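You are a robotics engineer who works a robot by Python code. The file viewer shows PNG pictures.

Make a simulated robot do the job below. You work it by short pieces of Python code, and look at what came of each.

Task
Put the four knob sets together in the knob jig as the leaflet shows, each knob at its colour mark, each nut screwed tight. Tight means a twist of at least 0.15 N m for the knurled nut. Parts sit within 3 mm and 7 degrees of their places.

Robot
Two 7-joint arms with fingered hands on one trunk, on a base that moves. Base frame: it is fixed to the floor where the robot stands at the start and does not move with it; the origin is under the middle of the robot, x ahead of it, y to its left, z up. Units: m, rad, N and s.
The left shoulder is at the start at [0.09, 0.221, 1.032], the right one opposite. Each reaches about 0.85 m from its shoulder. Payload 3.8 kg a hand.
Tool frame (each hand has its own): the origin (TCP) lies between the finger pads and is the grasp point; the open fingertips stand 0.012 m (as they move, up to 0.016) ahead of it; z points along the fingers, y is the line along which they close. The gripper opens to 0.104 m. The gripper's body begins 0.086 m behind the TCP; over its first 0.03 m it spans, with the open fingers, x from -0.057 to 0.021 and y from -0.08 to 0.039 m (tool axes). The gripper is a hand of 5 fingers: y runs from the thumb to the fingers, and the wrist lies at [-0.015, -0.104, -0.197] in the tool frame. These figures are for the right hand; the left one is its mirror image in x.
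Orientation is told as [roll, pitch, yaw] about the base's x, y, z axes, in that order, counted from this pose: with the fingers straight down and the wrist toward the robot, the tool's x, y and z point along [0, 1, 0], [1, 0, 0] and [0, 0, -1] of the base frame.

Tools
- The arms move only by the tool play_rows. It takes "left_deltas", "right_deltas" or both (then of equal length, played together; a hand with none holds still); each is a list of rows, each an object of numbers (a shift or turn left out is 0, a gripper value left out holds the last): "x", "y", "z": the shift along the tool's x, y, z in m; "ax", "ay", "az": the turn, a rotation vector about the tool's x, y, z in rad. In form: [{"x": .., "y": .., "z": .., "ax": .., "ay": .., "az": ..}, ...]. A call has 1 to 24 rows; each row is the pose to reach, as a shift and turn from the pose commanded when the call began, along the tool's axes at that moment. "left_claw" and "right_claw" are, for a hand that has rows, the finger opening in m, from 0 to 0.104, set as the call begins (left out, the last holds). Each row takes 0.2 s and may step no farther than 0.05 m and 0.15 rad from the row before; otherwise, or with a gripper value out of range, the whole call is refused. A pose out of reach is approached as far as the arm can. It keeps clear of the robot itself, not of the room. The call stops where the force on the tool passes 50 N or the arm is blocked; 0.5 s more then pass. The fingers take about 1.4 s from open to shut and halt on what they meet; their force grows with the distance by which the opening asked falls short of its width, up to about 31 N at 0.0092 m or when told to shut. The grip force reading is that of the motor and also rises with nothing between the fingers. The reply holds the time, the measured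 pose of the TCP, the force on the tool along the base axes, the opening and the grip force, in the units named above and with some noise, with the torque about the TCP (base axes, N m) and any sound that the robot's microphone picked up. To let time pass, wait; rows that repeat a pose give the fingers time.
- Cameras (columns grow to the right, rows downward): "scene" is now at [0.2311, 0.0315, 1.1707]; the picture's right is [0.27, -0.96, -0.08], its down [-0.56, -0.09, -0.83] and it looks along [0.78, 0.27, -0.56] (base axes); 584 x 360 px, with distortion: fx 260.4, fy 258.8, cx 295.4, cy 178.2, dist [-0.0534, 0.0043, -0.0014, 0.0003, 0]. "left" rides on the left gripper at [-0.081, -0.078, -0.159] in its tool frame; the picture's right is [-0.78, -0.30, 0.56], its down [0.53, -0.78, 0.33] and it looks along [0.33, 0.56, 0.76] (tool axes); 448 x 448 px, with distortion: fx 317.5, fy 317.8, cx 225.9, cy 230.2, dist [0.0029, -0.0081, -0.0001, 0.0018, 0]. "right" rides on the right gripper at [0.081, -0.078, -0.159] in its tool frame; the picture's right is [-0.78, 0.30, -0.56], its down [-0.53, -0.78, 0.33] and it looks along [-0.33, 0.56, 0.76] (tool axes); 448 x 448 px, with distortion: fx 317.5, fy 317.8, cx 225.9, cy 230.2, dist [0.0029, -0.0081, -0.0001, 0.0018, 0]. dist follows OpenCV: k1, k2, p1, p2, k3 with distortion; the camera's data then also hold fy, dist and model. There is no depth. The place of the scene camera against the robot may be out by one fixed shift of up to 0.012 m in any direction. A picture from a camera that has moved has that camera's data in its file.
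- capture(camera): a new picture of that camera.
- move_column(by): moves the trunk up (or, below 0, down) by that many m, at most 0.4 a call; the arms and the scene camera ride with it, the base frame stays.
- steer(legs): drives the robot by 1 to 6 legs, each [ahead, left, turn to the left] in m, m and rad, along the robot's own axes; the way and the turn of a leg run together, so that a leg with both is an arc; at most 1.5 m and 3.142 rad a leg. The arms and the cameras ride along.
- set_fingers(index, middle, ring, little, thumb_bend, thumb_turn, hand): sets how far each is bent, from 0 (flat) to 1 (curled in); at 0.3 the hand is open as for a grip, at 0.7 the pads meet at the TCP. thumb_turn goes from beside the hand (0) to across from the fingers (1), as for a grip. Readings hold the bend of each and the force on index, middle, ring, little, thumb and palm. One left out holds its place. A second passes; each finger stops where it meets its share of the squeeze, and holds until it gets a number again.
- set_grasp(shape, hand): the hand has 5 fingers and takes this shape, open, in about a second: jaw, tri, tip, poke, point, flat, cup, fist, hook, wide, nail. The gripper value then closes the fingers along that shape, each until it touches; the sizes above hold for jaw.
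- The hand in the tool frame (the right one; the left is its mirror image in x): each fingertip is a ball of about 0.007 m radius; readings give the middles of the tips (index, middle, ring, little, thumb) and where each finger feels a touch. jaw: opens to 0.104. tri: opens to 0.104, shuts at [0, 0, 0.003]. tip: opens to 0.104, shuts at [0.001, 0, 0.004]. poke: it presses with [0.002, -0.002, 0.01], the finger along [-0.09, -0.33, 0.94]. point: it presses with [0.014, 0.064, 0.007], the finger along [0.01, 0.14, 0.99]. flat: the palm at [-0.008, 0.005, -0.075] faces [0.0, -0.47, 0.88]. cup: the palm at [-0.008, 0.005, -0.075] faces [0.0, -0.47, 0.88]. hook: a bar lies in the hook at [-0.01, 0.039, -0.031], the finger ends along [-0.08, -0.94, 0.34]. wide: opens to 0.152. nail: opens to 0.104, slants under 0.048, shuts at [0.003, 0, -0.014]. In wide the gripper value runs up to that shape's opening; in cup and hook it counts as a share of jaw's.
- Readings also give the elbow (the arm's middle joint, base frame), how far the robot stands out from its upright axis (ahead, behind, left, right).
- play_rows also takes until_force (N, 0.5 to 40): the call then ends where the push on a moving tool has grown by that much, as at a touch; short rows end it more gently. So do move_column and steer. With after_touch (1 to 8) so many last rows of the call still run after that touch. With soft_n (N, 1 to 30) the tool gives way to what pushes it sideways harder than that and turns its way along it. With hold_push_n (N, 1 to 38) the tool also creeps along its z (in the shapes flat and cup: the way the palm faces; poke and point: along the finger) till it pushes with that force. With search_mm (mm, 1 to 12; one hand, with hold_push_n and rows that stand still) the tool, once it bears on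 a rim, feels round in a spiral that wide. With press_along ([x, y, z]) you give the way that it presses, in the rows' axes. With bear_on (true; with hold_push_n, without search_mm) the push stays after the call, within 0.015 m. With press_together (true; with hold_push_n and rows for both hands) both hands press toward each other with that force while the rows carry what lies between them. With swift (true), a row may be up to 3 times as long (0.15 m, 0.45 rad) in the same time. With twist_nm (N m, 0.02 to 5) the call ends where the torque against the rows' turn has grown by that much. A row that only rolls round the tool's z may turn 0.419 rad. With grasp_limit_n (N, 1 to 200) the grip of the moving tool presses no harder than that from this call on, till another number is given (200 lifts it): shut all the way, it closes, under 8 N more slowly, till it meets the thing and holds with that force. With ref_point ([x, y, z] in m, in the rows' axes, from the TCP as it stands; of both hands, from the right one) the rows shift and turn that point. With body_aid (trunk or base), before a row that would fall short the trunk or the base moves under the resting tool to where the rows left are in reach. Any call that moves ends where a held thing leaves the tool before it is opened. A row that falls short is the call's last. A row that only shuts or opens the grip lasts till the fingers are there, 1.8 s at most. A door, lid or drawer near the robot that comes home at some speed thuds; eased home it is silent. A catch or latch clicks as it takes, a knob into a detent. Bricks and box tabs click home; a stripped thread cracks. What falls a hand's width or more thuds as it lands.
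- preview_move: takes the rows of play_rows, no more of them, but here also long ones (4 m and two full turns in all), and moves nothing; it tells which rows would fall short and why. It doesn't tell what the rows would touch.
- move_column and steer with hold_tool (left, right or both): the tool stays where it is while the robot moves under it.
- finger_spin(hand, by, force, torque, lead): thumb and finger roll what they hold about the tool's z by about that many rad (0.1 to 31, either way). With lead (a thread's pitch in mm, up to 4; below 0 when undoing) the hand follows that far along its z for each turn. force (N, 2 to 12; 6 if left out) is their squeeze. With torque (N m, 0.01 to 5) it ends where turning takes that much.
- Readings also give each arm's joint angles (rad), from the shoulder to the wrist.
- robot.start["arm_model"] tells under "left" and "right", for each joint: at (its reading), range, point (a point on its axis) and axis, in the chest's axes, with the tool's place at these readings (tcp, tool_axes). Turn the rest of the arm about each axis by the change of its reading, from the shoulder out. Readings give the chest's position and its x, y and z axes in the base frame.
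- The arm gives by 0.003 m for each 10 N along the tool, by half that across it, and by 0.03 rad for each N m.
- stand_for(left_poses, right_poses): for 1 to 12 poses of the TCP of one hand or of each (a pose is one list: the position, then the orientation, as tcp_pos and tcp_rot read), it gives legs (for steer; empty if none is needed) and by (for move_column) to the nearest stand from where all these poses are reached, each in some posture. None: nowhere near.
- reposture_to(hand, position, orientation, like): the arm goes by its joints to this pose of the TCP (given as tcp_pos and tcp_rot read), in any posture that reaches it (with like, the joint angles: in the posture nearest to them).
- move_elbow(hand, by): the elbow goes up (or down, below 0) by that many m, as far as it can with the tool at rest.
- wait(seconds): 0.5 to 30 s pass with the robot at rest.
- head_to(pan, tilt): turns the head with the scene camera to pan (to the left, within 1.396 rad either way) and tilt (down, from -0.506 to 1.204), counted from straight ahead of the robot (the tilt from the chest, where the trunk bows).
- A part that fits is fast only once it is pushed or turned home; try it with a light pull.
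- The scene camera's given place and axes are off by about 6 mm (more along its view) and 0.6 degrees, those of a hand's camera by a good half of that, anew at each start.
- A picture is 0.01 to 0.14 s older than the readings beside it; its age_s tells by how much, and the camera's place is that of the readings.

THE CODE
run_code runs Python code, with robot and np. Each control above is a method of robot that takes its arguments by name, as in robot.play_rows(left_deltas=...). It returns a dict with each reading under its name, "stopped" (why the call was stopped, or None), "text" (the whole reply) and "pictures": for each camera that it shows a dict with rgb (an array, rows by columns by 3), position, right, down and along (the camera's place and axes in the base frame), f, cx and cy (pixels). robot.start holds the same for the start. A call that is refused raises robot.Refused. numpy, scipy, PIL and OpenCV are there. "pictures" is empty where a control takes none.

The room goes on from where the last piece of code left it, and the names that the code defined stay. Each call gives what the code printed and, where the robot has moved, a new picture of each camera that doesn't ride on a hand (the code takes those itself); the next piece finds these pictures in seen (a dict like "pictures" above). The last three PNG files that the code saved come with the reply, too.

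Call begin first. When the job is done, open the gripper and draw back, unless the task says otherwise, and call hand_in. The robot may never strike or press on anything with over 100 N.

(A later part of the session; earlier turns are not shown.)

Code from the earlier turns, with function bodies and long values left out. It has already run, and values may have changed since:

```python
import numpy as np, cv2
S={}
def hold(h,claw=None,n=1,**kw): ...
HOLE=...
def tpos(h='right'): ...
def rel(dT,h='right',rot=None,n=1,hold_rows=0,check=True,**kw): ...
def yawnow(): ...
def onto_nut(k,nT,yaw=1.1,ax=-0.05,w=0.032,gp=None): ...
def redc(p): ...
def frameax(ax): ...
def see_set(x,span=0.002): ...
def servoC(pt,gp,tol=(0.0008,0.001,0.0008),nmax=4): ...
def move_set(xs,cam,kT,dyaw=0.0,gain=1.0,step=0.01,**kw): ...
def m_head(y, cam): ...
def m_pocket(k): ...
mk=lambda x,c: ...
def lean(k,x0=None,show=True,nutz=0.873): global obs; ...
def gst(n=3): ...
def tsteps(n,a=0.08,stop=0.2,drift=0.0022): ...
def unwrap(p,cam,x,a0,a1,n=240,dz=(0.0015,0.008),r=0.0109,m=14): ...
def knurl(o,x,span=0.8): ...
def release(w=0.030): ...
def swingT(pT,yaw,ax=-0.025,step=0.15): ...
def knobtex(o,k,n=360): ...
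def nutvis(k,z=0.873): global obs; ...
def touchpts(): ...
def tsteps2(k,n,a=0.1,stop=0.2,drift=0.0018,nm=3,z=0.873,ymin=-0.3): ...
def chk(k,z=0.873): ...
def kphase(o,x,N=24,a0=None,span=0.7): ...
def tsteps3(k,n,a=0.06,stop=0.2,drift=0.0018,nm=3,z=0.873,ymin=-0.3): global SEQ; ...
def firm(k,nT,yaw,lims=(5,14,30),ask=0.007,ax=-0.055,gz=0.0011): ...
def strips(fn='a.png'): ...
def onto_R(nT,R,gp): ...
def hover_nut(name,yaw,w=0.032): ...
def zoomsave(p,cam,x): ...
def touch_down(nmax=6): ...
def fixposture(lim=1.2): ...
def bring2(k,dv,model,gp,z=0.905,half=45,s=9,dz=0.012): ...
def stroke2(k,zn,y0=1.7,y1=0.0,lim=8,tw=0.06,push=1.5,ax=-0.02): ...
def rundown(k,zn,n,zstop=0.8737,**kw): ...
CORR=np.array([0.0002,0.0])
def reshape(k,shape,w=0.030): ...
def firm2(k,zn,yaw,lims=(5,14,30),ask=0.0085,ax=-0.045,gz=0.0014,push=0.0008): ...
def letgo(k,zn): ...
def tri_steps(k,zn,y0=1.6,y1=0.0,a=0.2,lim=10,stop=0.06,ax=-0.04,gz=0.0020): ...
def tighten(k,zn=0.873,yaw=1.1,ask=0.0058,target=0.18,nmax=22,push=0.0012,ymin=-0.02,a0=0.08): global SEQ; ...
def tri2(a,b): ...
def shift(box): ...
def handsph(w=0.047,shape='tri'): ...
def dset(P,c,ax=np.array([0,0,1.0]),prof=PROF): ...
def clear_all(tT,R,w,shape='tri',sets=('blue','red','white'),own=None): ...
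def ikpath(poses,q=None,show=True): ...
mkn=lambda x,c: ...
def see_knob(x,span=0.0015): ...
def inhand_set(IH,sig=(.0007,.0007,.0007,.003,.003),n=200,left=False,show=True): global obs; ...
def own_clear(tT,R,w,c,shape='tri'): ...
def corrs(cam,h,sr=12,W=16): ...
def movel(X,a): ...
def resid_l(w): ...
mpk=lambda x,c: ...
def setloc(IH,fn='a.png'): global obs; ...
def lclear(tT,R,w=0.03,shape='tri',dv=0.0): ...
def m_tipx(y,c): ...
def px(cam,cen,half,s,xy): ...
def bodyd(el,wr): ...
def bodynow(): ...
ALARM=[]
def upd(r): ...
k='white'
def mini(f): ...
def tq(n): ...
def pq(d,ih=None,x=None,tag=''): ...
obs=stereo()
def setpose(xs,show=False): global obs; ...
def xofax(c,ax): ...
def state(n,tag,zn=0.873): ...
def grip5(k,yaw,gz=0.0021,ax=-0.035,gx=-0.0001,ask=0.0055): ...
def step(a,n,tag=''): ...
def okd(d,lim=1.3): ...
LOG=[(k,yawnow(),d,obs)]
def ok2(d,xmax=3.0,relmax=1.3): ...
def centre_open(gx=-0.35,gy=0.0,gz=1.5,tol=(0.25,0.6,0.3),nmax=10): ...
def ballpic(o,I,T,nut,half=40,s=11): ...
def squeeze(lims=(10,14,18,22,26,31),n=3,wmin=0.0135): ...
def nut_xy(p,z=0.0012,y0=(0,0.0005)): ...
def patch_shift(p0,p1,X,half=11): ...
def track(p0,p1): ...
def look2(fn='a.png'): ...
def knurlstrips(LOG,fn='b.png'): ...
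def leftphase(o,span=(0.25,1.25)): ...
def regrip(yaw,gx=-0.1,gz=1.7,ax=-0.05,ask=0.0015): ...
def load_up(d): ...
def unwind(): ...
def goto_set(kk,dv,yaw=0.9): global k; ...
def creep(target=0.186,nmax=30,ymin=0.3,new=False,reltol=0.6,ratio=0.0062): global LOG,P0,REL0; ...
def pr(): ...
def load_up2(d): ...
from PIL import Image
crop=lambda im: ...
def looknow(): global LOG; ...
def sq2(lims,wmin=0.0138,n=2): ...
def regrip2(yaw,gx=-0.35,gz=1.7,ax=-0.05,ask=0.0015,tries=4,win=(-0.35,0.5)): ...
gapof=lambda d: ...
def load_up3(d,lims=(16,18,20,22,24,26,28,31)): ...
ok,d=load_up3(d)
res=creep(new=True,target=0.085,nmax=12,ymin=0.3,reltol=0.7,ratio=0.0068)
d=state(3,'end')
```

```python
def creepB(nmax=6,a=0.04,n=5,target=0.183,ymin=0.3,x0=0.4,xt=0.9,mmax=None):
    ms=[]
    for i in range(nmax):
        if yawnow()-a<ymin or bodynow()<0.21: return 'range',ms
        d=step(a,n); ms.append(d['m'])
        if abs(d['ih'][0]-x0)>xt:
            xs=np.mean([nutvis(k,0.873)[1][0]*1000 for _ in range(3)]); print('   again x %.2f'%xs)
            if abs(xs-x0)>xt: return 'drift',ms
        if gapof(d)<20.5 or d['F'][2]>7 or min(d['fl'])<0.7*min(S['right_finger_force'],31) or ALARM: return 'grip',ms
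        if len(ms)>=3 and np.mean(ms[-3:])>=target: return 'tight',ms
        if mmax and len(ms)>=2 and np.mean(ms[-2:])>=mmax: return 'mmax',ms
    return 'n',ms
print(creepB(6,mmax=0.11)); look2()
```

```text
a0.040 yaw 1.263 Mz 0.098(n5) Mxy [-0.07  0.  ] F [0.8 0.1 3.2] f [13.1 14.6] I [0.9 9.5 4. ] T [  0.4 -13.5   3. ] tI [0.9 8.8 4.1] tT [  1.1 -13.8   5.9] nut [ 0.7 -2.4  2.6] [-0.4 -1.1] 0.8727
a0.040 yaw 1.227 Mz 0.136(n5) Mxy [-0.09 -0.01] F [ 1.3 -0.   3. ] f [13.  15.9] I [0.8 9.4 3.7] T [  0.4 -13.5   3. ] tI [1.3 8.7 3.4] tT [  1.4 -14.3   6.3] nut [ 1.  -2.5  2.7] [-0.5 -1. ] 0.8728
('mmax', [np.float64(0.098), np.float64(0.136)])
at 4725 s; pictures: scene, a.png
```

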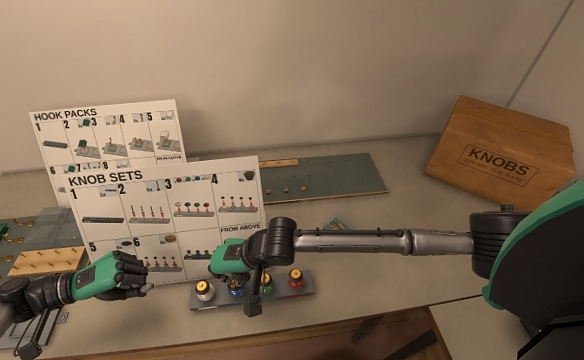

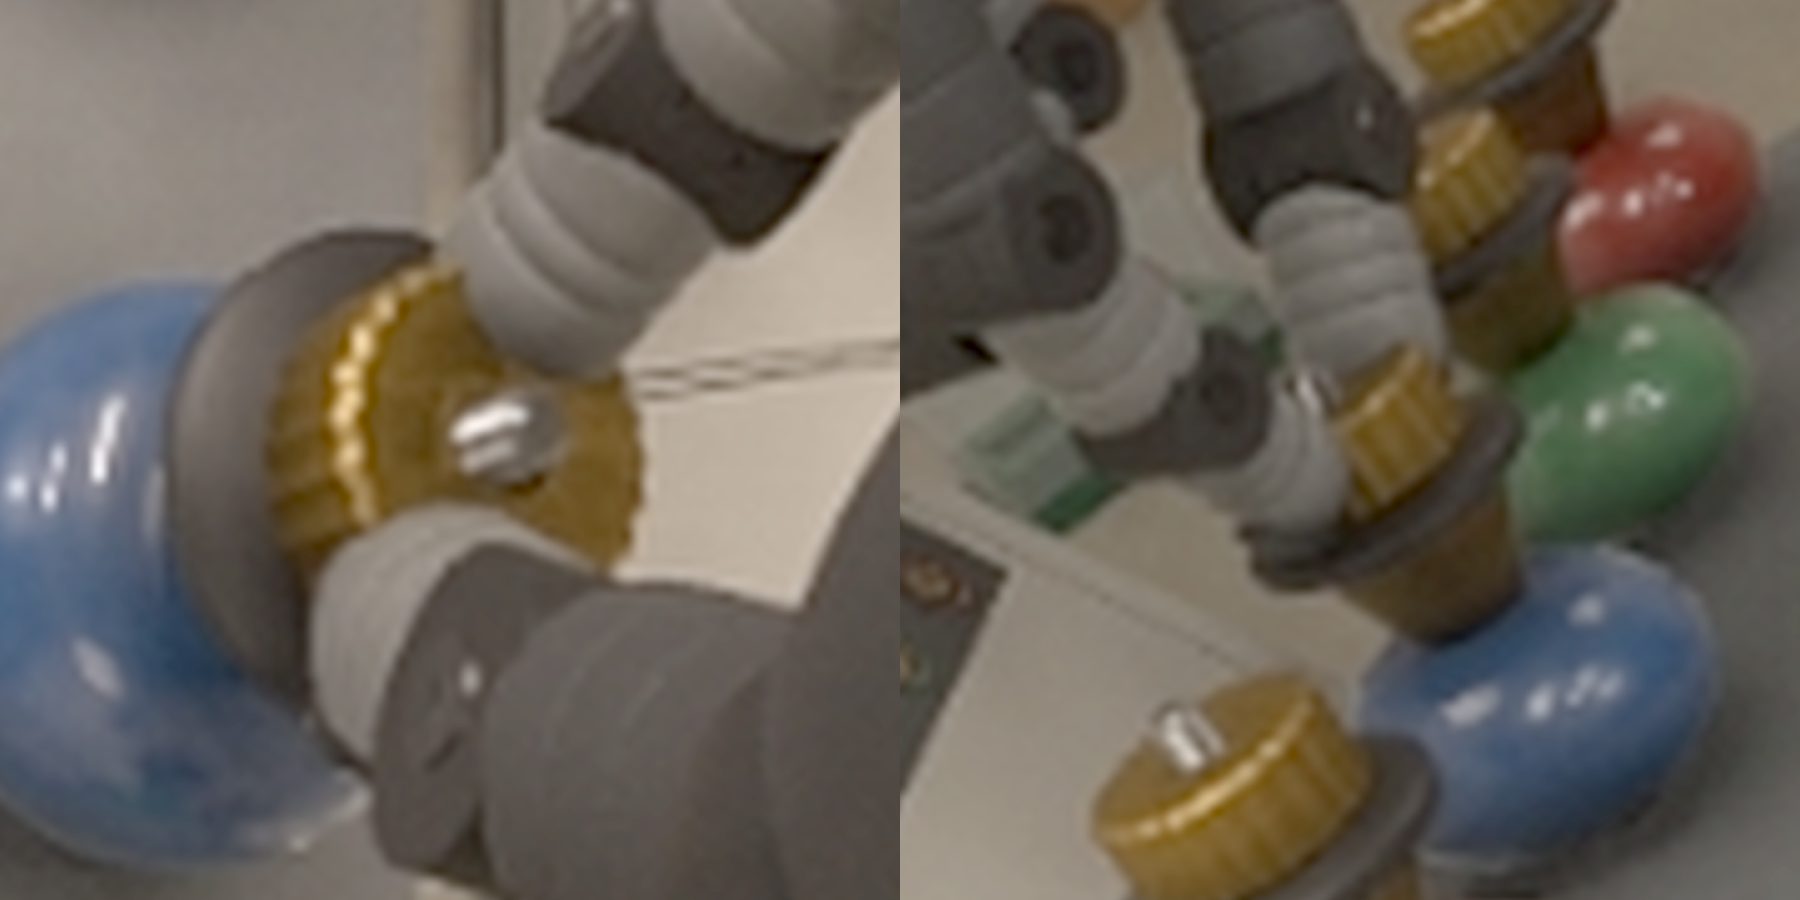

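```python
strips=[]
for l in LOG:
    ph,off,I=leftphase(l[3][1]); print('yaw %.3f Mz %.3f phase %.3f off %.1f'%(l[1],l[2]['m'],ph,off)); strips.append(np.clip(128+I*900,0,255))
    strips.append(np.zeros((2,I.shape[1])))
im=np.vstack(strips).astype(np.uint8); Image.fromarray(im).resize((im.shape[1]*4,im.shape[0]*3)).save('a.png')
```

```text
yaw 1.519 Mz -0.020 phase -0.012 off 0.5
yaw 1.460 Mz 0.005 phase -0.054 off 1.2
yaw 1.396 Mz -0.007 phase -0.119 off 0.5
yaw 1.341 Mz 0.043 phase 0.121 off 0.6
yaw 1.303 Mz 0.069 phase 0.083 off 0.8
yaw 1.263 Mz 0.098 phase 0.057 off 1.0
yaw 1.227 Mz 0.136 phase 0.063 off 0.9
at 4725 s; pictures: a.png
```

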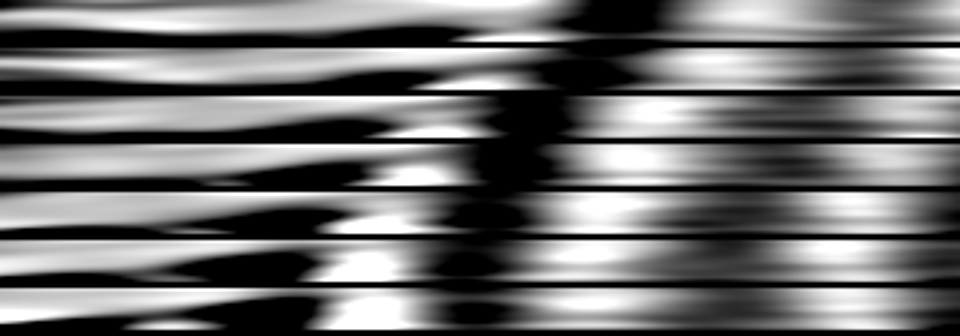

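```python
for i in range(2):
    rel([0.0002,-0.0002,0.0005],n=2); d=state(6,'up'); print('  phase',np.round(leftphase(obs[1])[:2],3))
    if d['F'][2]<1.2: break
```

```text
up yaw 1.227 Mz 0.137(n6) Mxy [-0.06 -0.01] F [1.7 0.9 3. ] f [13.2 13.5] I [1.4 9.  2.5] T [  1.1 -14.6   2.5] tI [1.  8.8 4.2] tT [  1.9 -14.2   5.1] nut [ 0.7 -1.7  2.7] [-0.3 -0.7] 0.8727
  phase [0.075 0.9  ]
up yaw 1.227 Mz 0.130(n6) Mxy [-0.06  0.  ] F [1.3 0.5 1.3] f [12.7 13.1] I [1.4 9.  2.5] T [  1.1 -14.6   2.5] tI [1.  8.8 3. ] tT [  2.  -12.8   5. ] nut [ 1.1 -1.9  2.7] [-0.4 -0.7] 0.8728
  phase [0.065 0.9  ]
at 4733 s; pictures: scene
```

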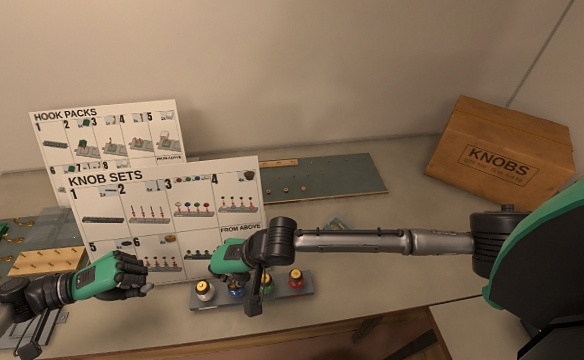

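```python
def creepC(nmax=6,a=0.025,n=6,target=0.183,ymin=0.3,x0=0.8,xt=0.9):
    ms=[]
    for i in range(nmax):
        if yawnow()-a<ymin or bodynow()<0.21: return 'range',ms
        d=step(a,n); ms.append(round(float(d['m']),3)); print('    phase',np.round(leftphase(obs[1])[:2],3))
        if abs(d['ih'][0]-x0)>xt:
            xs=np.mean([nutvis(k,0.873)[1][0]*1000 for _ in range(3)]); print('   again x %.2f'%xs)
            if abs(xs-x0)>xt: return 'drift',ms
        if gapof(d)<20.5 or d['F'][2]>7 or d['F'][2]<-0.6 or min(d['fl'])<0.7*min(S['right_finger_force'],31) or ALARM: return 'grip',ms
        if len(ms)>=2 and np.mean(ms[-2:])>=target: return 'tight',ms
    return 'n',ms
print(creepC(4)); look2()
```

```text
a0.025 yaw 1.199 Mz 0.135(n6) Mxy [-0.07 -0.  ] F [1.  0.  1.4] f [12.9 14. ] I [0.6 9.4 3.8] T [  1.1 -14.6   2.5] tI [0.8 9.2 3. ] tT [  1.7 -13.    4.8] nut [ 0.9 -1.8  2.8] [-0.3 -0.8] 0.8728
    phase [0.051 0.9  ]
a0.025 yaw 1.170 Mz -0.033(n6) Mxy [-0.09  0.05] F [-1.  -2.4 16. ] f [ 6.  15.3] I [1.3 8.  3.6] T [  2.5 -11.    2.6] tI [-1.9  8.4 10.8] tT [  1.5 -10.9   9. ] nut [-1.  -1.9 10.5] [0.6 0.3] 0.8726
    phase [ 0.006 -1.1  ]
   again x -1.02
('drift', [0.135, -0.033])
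at 4744 s; pictures: scene, a.png
```

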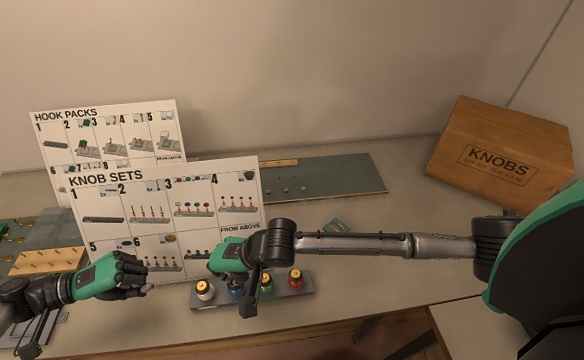

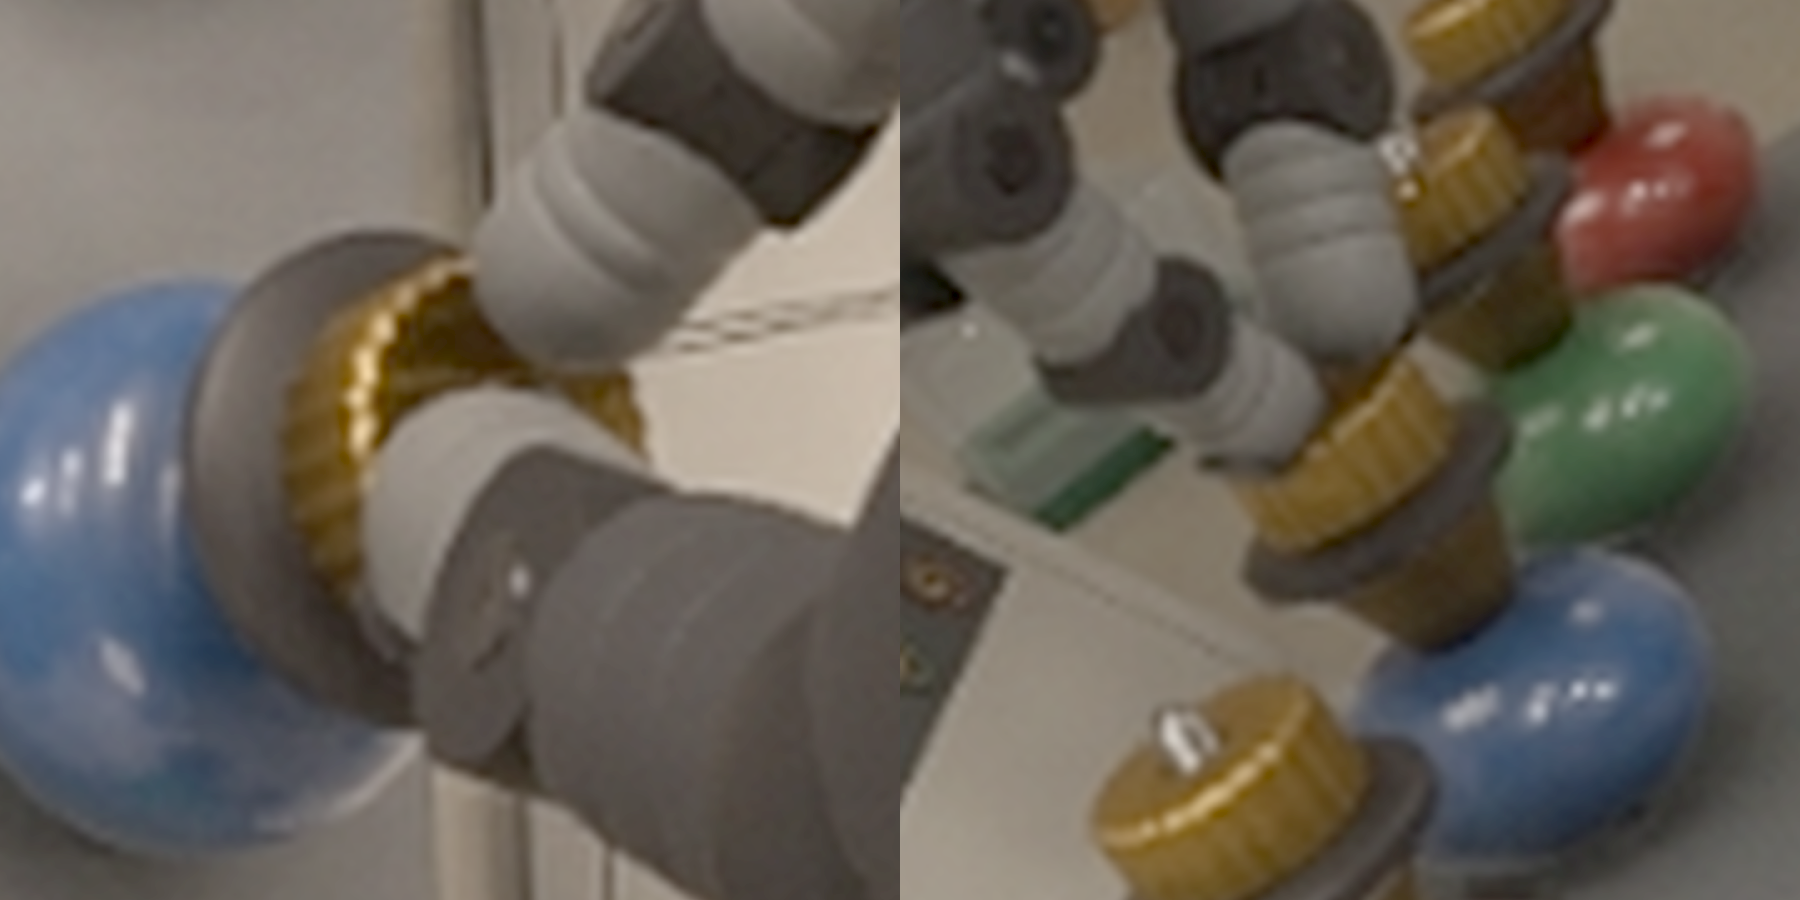

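```python
def off_top():
    rel([0,0,0.002],hold_rows=2,grasp_limit_n=6)
    for i in range(10):
        rel([0,0,0.0015],hold_rows=2,grasp_limit_n=4); F=S['right_mean force']; print(np.round(tpos()[2],4),F,S['right_finger forces'][0],S['right_finger forces'][4])
        if F[2]<1.0: break
    rel([0,0,0.003],hold_rows=1); print(S['right_force'],S['right_finger forces'])
    for w in (0.018,0.030): hold('right',claw=w,n=3,grasp_limit_n=200)
    return setpose(np.r_[HOLE[k][:2],0.834,0,0],True)
out=off_top(); print(ALARM)
```

```text
0.8834 [-0.94, -0.56, 10.4] 3.3 10.3
0.8834 [-0.92, -1.0, 8.61] 2.8 8.7
0.8837 [-0.87, -0.23, 4.99] 2.3 5.7
0.8838 [0.0, -0.1, 2.56] 2.2 3.2
0.885 [-0.36, -0.05, 0.28] 1.5 1.6
[-0.3, -0.8, -0.4] [0.0, 0.0, 0.1, 0.0, 0.0, 0.0]
  axis [-0.015 -0.004  1.   ] lean 0.9 nut-hole [ 0.4 -0.  51.8] in tool [ 0.7 -1.6 15. ] sc 0.097
[]
at 4753 s; pictures: scene, a.png
```

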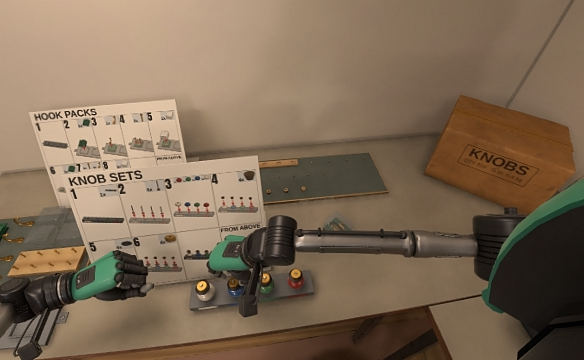

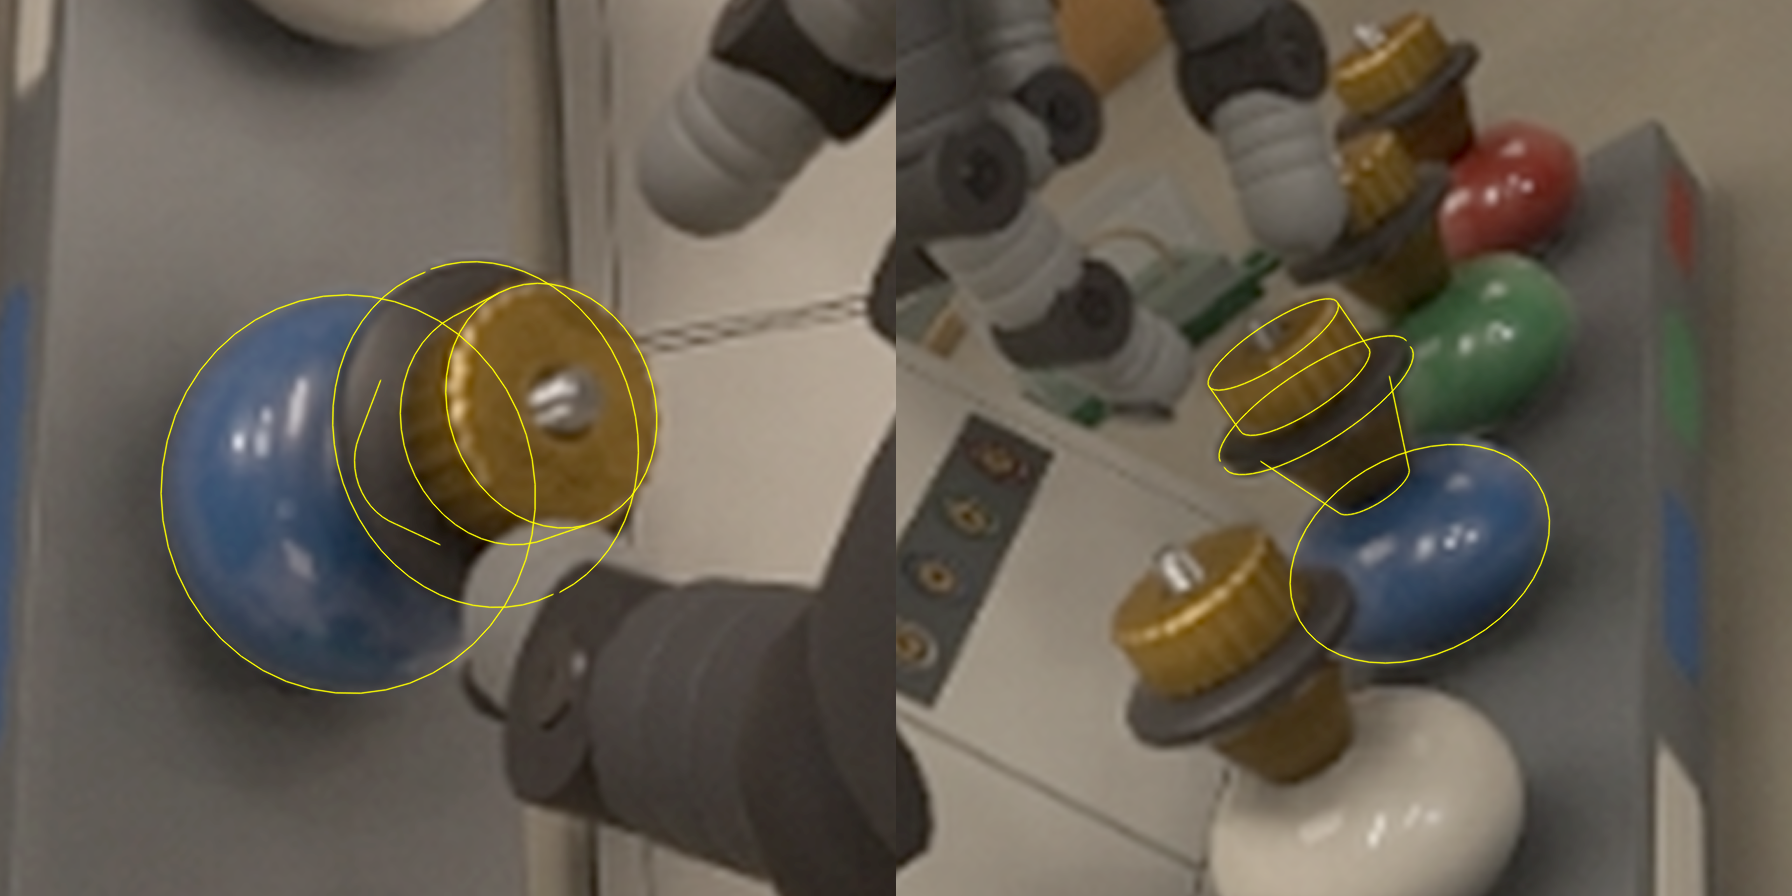

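```python
def regrip3(yaw,gx=-0.35,gz=1.9,ax=-0.05,ask=0.0015,tries=4,win=(-0.35,0.5)):
    nT=np.r_[HOLE[k][:2]+CORR,0.873]
    if tpos()[2]<0.885 and abs(yawnow()-yaw)>0.02: swingT(np.r_[nT[:2],0.8765],yaw,ax=ax)
    onto_nut(k,nT,yaw=yaw,ax=ax,w=0.030,gp=np.array([gx/1000,-0.0001,gz/1000]))
    for t in range(tries):
        centre_open(gx=gx,gz=gz)
        hold('right',ask,n=3,grasp_limit_n=5); d=state(2,'5N')
        xs=[d['ih']]+[nutvis(k,0.873)[1]*1000 for _ in range(3)]; xm=np.mean(xs,0); print('   mean nut',np.round(xm,2))
        if win[0]<xm[0]<win[1]: return sq2((8,))
        hold('right',0.030,n=2,grasp_limit_n=200); gx-=0.5*(xm[0]-0.1)
    return False,d
ok,d=regrip3(1.65)
print(ok)
if ok:
    off=d['x'][:2]-HOLE[k][:2]; mv=-off*0.8*(np.linalg.norm(off)>0.0005)
    rel([mv[0],mv[1],-0.0005],n=2); d=state(3,'push'); LOG=[(k,yawnow(),d,obs)]
    for i in range(10):
        d=step(0.04,5); print('    phase',np.round(leftphase(obs[1])[:2],3))
        if d['m']>0.03 or abs(d['ih'][0]-0.2)>1.0 or gapof(d)<26.5: break
```

```text
nut - wanted, tool mm [-0.1 -0.7  0.1] 7
open: nut in tool [-0.14  0.39  2.01] tries 1
5N yaw 1.646 Mz -0.015(n2) Mxy [ 0.   -0.03] F [ 0.1  0.3 -0.3] f [4.9 4.7] I [ 0.8 15.2  4.7] T [  0.6 -17.4   2.7] tI [ 0.  11.   3.8] tT [  0.3 -11.2   2.9] nut [ 0.3 -0.6  1.6] [ 0.5 -0.9] 0.8732
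   mean nut [ 0.44 -0.79  1.74]
8N yaw 1.645 Mz -0.005(n2) Mxy [-0.02 -0.01] F [ 0.4 -0.3  0.6] f [5.6 6.3] I [ 1.5 11.8  2.5] T [ -0.1 -13.7   1.6] tI [ 1.2 10.   2.9] tT [  0.8 -12.    4.9] nut [ 0.4 -0.5  2. ] [ 0.3 -1. ] 0.8729
   w 0.0165 gap 25.5
False
at 4774 s; pictures: scene
```

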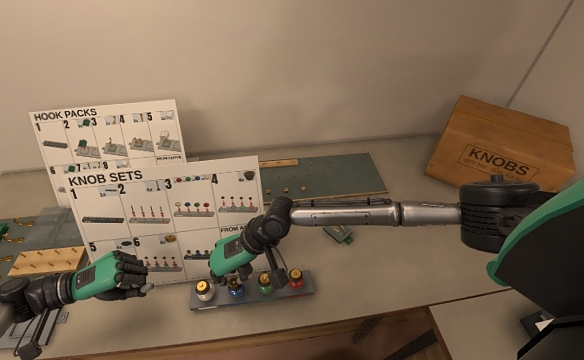

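```python
print(letgo(k,0.873))
out=setpose(np.r_[HOLE[k][:2],0.834,0,0],False)
assert np.degrees(np.arccos(out[1][2]))<4
ok,d=regrip3(1.65,gz=0.7)
print(ok); looknow()
```

```text
yaw 1.644 M [0.005 0.    0.03 ] F [-0.  -0.2  0.2] w 0.0301 f 0.1 0.0 0.0 I [ 0.2 21.9  4.1] T [  0.  -22.3   2.3] 
    nut in tool [0.6 0.4 3.2] off [-0.  -0.1] 0.8731 0.119
(array([ 0.7268, -0.1653,  0.8731,  0.    ,  0.    ]), array([0.0006, 0.0004, 0.0032]))
  axis [-0.019  0.003  1.   ] lean 1.1 nut-hole [-0. -0. 52.] in tool [0.5 0.4 3.4] sc 0.095
nut - wanted, tool mm [-0.  -0.6 -0. ] 7
open: nut in tool [-0.42 -0.19  0.99] tries 1
5N yaw 1.653 Mz 0.000(n2) Mxy [ 0.   -0.02] F [0.1 0.5 2. ] f [6.4 5. ] I [ 0.2 12.5  4.6] T [ -0.9 -19.1   3.4] tI [0.2 9.  6.1] tT [  0.7 -15.    5.2] nut [ 0.3 -2.8  0.5] [ 0.3 -2.2] 0.8729
   mean nut [ 0.33 -2.85  0.51]
8N yaw 1.653 Mz -0.020(n2) Mxy [ 0.01 -0.01] F [-0.1  0.8  2.4] f [9.  8.1] I [ 0.9 13.1  4.2] T [ -0.9 -19.1   3.4] tI [0.2 9.3 4.8] tT [  1.1 -14.2   4.3] nut [ 0.5 -3.   0.4] [ 0.1 -2.4] 0.8729
   w 0.0162 gap 32.2
True
look yaw 1.653 Mz 0.040(n1) Mxy [-0.01 -0.01] F [0.2 0.4 2.2] f [9.1 8.1] I [ 0.9 13.1  4.2] T [ -0.9 -19.1   3.4] tI [-0.3  9.1  4.5] tT [  1.7 -13.5   4. ] nut [ 0.5 -3.   0.3] [ 0.1 -2.4] 0.873
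at 4800 s; pictures: scene, a.png
```

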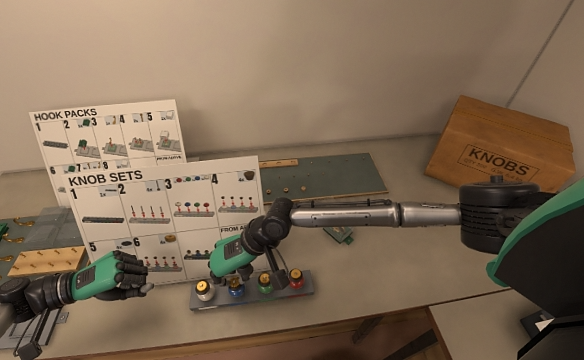

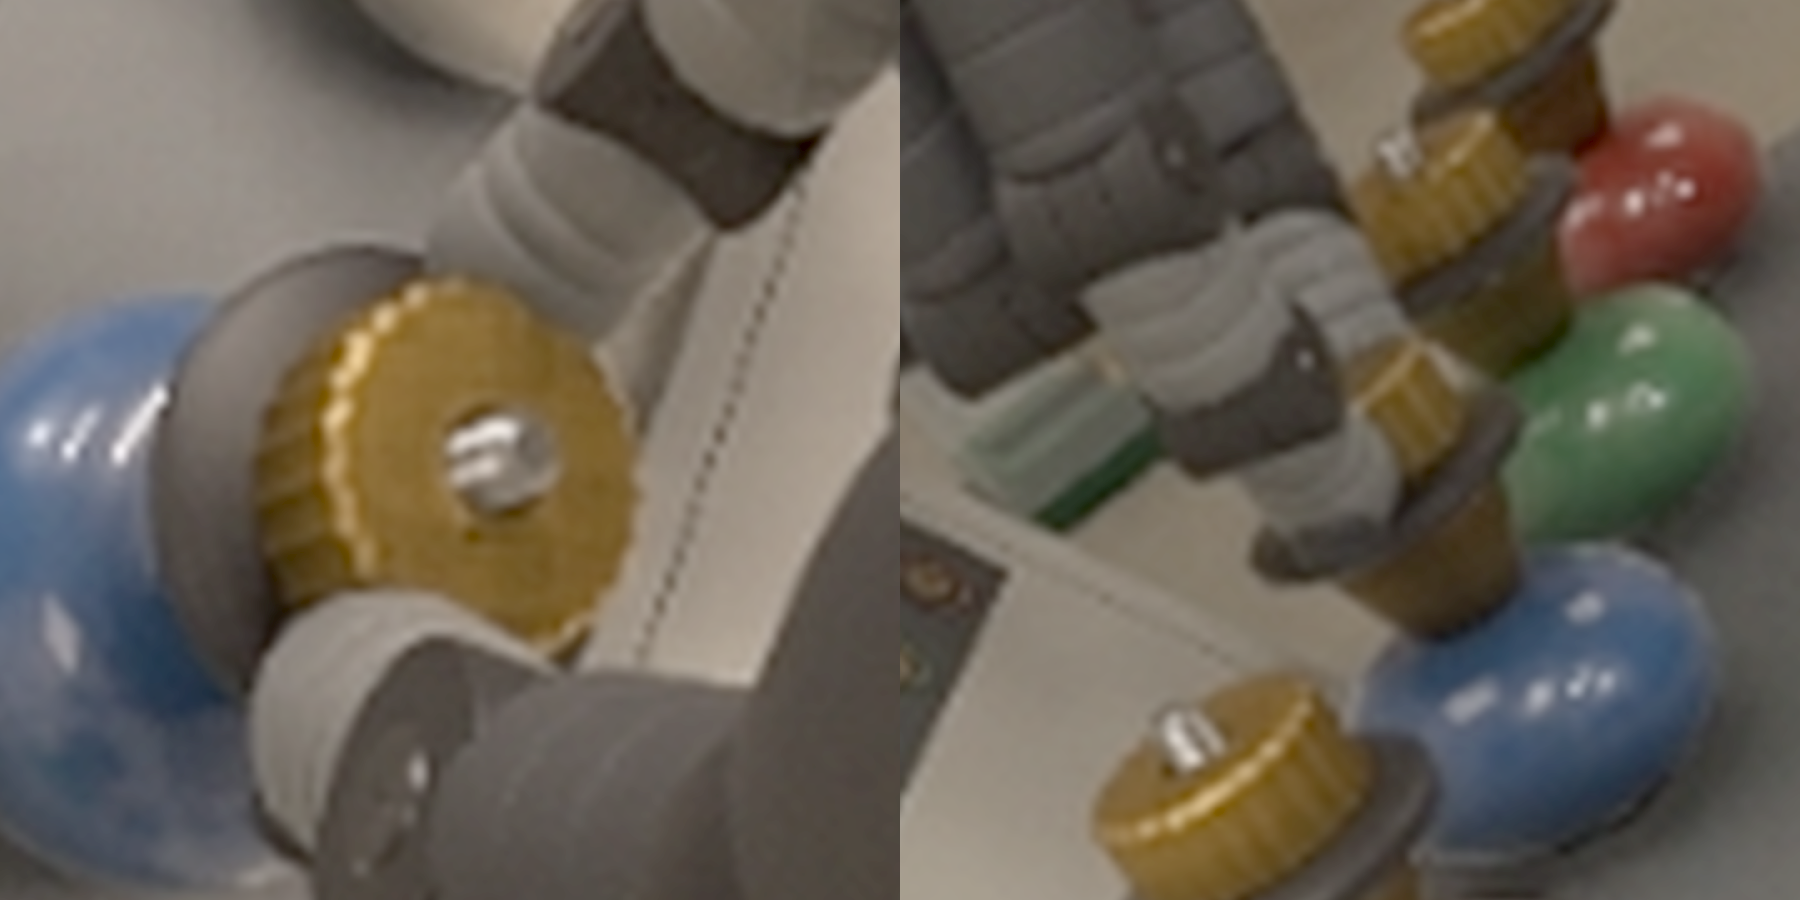

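```python
def recentre(d,dz=0,tol=0.0006,g=0.8):
    off=d['x'][:2]-HOLE[k][:2]
    if np.linalg.norm(off)>tol or dz:
        mv=-off*g*(np.linalg.norm(off)>tol); rel([mv[0],mv[1],dz],n=2); d=state(2,'centre')
    return d
def sq3(lims,d):
    for lim in lims:
        hold('right',None,n=1,grasp_limit_n=lim); d=state(2,'%dN'%lim); print('   gap %.1f'%gapof(d))
        if not (abs(d['ih'][0]-0.25)<1.0 and d['sc']>0.06 and min(d['fl'])>0.7*lim) or gapof(d)<26.5: return False,d
        d=recentre(d,tol=0.001)
    return True,d
d=state(2,'now'); d=recentre(d,g=0.6)
ok,d=sq3((10,12,14),d); print(ok)
```

```text
now yaw 1.653 Mz 0.025(n2) Mxy [0.02 0.  ] F [0.2 0.4 2.4] f [9.  8.2] I [ 0.9 13.1  4.2] T [ -0.9 -19.1   3.4] tI [-0.6  9.5  5.2] tT [  1.2 -14.8   3.9] nut [ 0.4 -2.9  0.3] [ 0.2 -2.3] 0.873
centre yaw 1.656 Mz 0.030(n2) Mxy [-0.05 -0.02] F [ 0.  -0.5  1.2] f [7.6 8.9] I [ 0.9 13.1  4.2] T [ -0.  -19.3   3. ] tI [0.4 8.  4.6] tT [  1.9 -14.8   5.2] nut [ 0.8 -2.9  0.4] [ 0.1 -1.4] 0.873
10N yaw 1.656 Mz 0.025(n2) Mxy [-0.02 -0.01] F [ 0.2 -0.4  2.9] f [10.1 12.1] I [ 0.9 13.1  4.2] T [ -0.5 -17.7   2.6] tI [0.2 8.5 4.2] tT [  0.8 -13.8   5. ] nut [ 0.6 -2.8  0.2] [ 0.4 -1.2] 0.873
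   gap 30.8
centre yaw 1.655 Mz -0.005(n2) Mxy [-0.12 -0.02] F [ 0.4 -1.3  3.2] f [ 9.4 13.4] I [ 1.5 11.8  3.9] T [ -0.5 -17.7   2.6] tI [-0.2  8.2  3.7] tT [  1.2 -15.    5. ] nut [ 0.3 -2.6  0.7] [ 0.4 -0.4] 0.8729
12N yaw 1.655 Mz 0.020(n2) Mxy [-0.08 -0.02] F [ 0.8 -1.1  3.6] f [11.1 14.5] I [ 1.5 11.8  3.9] T [ -0.5 -17.7   2.6] tI [0.2 8.2 3.6] tT [  0.8 -14.2   4.4] nut [ 0.4 -2.4  0.9] [-0.  -0.1] 0.8729
   gap 29.5
14N yaw 1.655 Mz 0.015(n2) Mxy [-0.09 -0.06] F [ 0.2 -1.2  3.5] f [12.7 16.2] I [ 1.5 11.8  3.9] T [ -0.5 -17.7   2.6] tI [0.  8.2 4.1] tT [  1.3 -13.9   5. ] nut [ 0.2 -2.8  0.9] [ 0.1 -0.5] 0.8728
   gap 29.5
True
at 4812 s; pictures: scene
```

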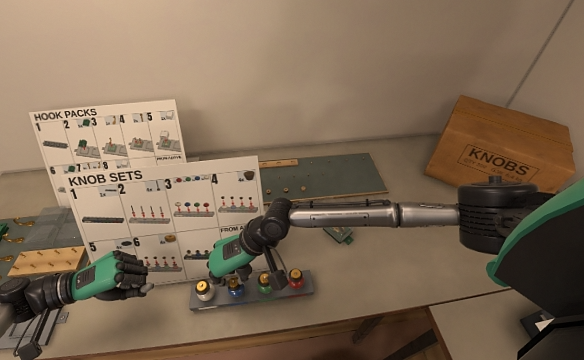

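```python
LOG=[(k,yawnow(),d,obs)]
for i in range(10):
    d=step(0.04,5); print('    phase',np.round(leftphase(obs[1])[:2],3),'gap %.1f'%gapof(d))
    if d['m']>0.045 or abs(d['ih'][0]-0.2)>1.0 or gapof(d)<26.5: break
```

```text
a0.040 yaw 1.616 Mz 0.010(n5) Mxy [0.01 0.01] F [-0.  -0.1  2.6] f [13.7 13.3] I [ 0.6 11.2  4.4] T [ -0.1 -16.5   2.6] tI [0.6 9.8 5.7] tT [  0.2 -14.    4.2] nut [ 0.4 -2.7  0.3] [0.1 0.1] 0.873
    phase [-0.072  0.   ] gap 27.6
a0.040 yaw 1.578 Mz 0.066(n5) Mxy [-0.02  0.01] F [ 0.1 -0.2  3.5] f [13.4 13.8] I [ 0.4 11.   4.5] T [ -0.7 -16.1   1.5] tI [0.2 9.1 5.8] tT [  0.2 -15.1   5.2] nut [ 0.4 -2.8  0.5] [0.  0.1] 0.873
    phase [-0.108  0.   ] gap 27.1
at 4820 s; pictures: scene
```

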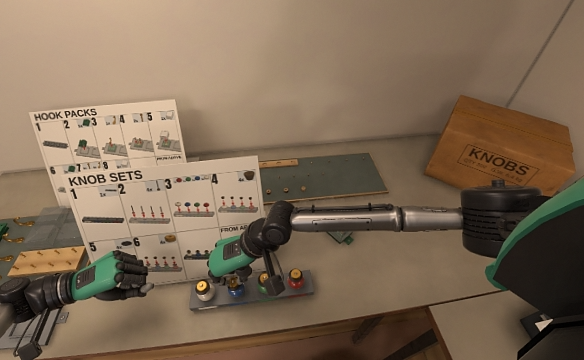

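```python
def creepD(nmax=6,a=0.03,n=6,target=0.183,ymin=0.3,x0=0.4,xt=0.9,zmax=1.9):
    ms=[]
    for i in range(nmax):
        if yawnow()-a<ymin or bodynow()<0.21: return 'range',ms
        d=step(a,n); ms.append(round(float(d['m']),3)); print('    phase',np.round(leftphase(obs[1])[:2],3),'gap %.1f'%gapof(d))
        if abs(d['ih'][0]-x0)>xt or d['ih'][2]>zmax:
            xs=np.mean([nutvis(k,0.873)[1]*1000 for _ in range(3)],0); print('   again',np.round(xs,2))
            if abs(xs[0]-x0)>xt or xs[2]>zmax: return 'drift',ms
        if gapof(d)<20.5 or d['F'][2]>7 or d['F'][2]<-0.6 or min(d['fl'])<0.7*min(S['right_finger_force'],31) or ALARM: return 'grip',ms
        if len(ms)>=2 and np.mean(ms[-2:])>=target: return 'tight',ms
    return 'n',ms
print(creepD(5,target=0.135)); look2()
```

```text
a0.030 yaw 1.547 Mz 0.098(n6) Mxy [ 0.01 -0.  ] F [0.1 0.1 4.4] f [14.5 14.1] I [ 0.4 11.   4.5] T [ -0.3 -16.4   1.8] tI [1.1 9.8 5.8] tT [ -0.  -15.2   5. ] nut [ 0.6 -2.6  0.6] [-0.   0.1] 0.8729
    phase [0.097 0.2  ] gap 27.4
a0.030 yaw 1.523 Mz 0.093(n6) Mxy [-0.03 -0.03] F [ 0.7 -0.9  4.6] f [13.9 16. ] I [ 0.4 11.   4.5] T [ -0.4 -17.3   1.5] tI [1.2 9.2 6.2] tT [  0.2 -15.    5.2] nut [ 0.9 -2.6  0.4] [-0.1  0.5] 0.8729
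    phase [0.071 0.4  ] gap 28.3
a0.030 yaw 1.488 Mz 0.117(n6) Mxy [-0.04 -0.03] F [ 1.5 -0.8  5.1] f [14.5 16.7] I [ 0.4 11.   4.5] T [ -0.4 -17.3   1.5] tI [0.9 9.4 6.2] tT [  0.9 -15.1   6.1] nut [ 0.8 -2.9  0.6] [-0.3  0.2] 0.8727
    phase [0.055 0.4  ] gap 28.3
a0.030 yaw 1.461 Mz 0.120(n6) Mxy [-0.03 -0.01] F [ 1.1 -0.9  4.8] f [14.7 16.8] I [ 0.4 11.   4.5] T [ -0.4 -17.3   1.5] tI [1.  8.9 6. ] tT [ -0.1 -14.9   5.8] nut [ 0.7 -2.8  0.9] [-0.5  0.2] 0.8728
    phase [0.03 0.4 ] gap 28.3
a0.030 yaw 1.427 Mz 0.137(n6) Mxy [0.01 0.  ] F [ 0.4 -0.1  4.5] f [16.  15.9] I [ 0.4 11.   4.5] T [  0.3 -17.3   1.9] tI [0.7 9.9 6.4] tT [  0.2 -15.3   4.8] nut [ 0.7 -2.1  0.7] [-0.3  0.7] 0.873
    phase [0.007 0.3  ] gap 28.3
('n', [0.098, 0.093, 0.117, 0.12, 0.137])
at 4841 s; pictures: scene, a.png
```

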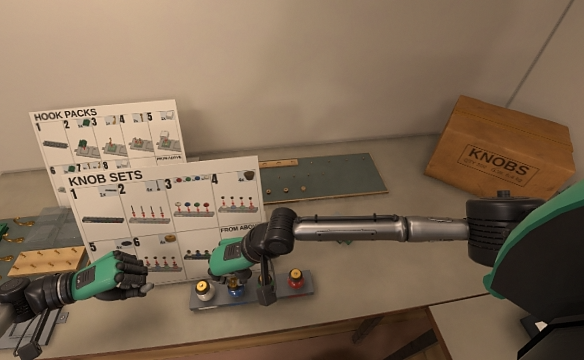

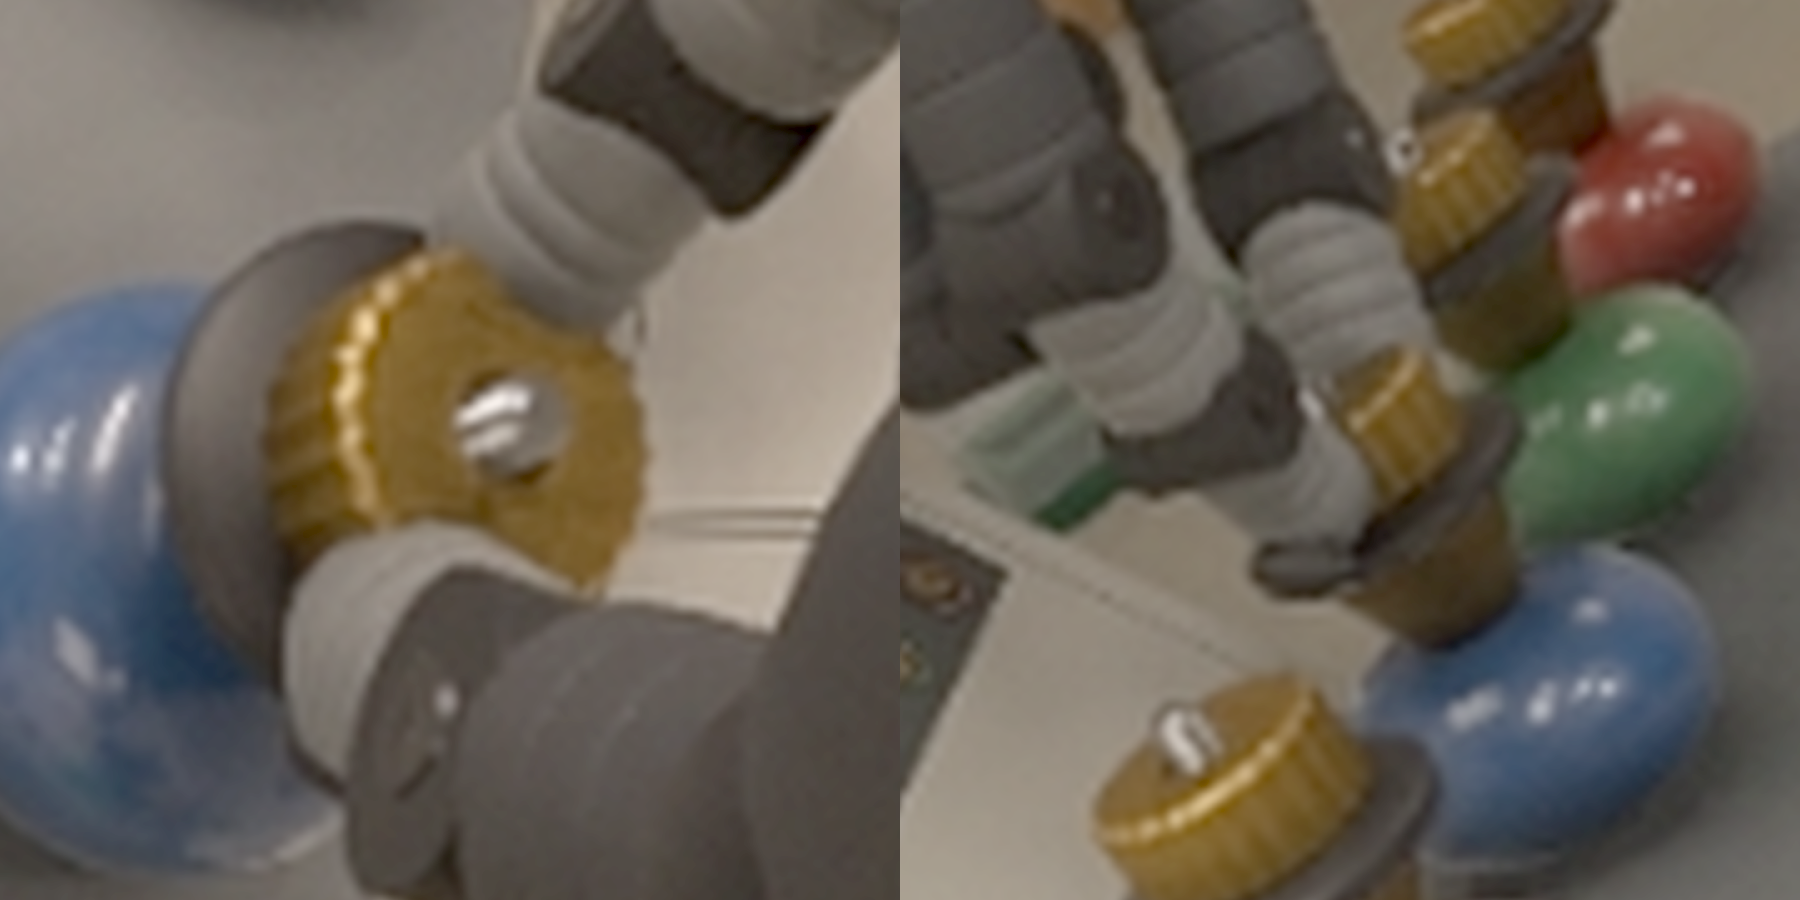

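```python
print(creepD(8,target=0.19,x0=0.5)); look2()
```

```text
a0.030 yaw 1.398 Mz 0.127(n6) Mxy [ 0.02 -0.01] F [1.2 0.  5. ] f [16.1 15.5] I [ 0.9 11.   4.5] T [  0.5 -16.4   2. ] tI [ 1.3 10.1  6.1] tT [  0.4 -15.2   4.7] nut [ 1.1 -2.5  1.1] [-0.6  0.5] 0.8726
    phase [-0.035  0.9  ] gap 27.4
a0.030 yaw 1.374 Mz 0.152(n6) Mxy [-0.02  0.  ] F [ 1.5 -1.   5.1] f [14.7 16.3] I [ 1.9 11.1  4.6] T [  0.8 -15.6   1.8] tI [ 2.2 10.   6. ] tT [  0.7 -14.9   6. ] nut [ 1.  -2.3  1.3] [-0.3  0.6] 0.8725
    phase [-0.031  0.5  ] gap 26.7
a0.030 yaw 1.337 Mz 0.135(n6) Mxy [-0.05 -0.01] F [ 2.  -1.1  5.1] f [14.3 16.9] I [ 1.9 11.1  4.6] T [  1.2 -16.    1.8] tI [ 1.6 10.   5.7] tT [  0.8 -14.8   6.2] nut [ 0.8 -2.2  1.4] [-0.7  0.7] 0.8726
    phase [-0.017  0.5  ] gap 27.1
a0.030 yaw 1.306 Mz 0.085(n6) Mxy [-0.09 -0.01] F [ 2.6 -1.7  5.1] f [11.2 17.2] I [ 0.7 11.1  4.4] T [  2.3 -16.2   2.4] tI [2.2 8.4 4.4] tT [  2.2 -15.    5.7] nut [ 3.9 -2.4  1.6] [-2.7  0.8] 0.8725
    phase [0.079 2.   ] gap 27.3
   again [ 3.72 -2.44  1.51]
('drift', [0.127, 0.152, 0.135, 0.085])
at 4860 s; pictures: scene, a.png
```

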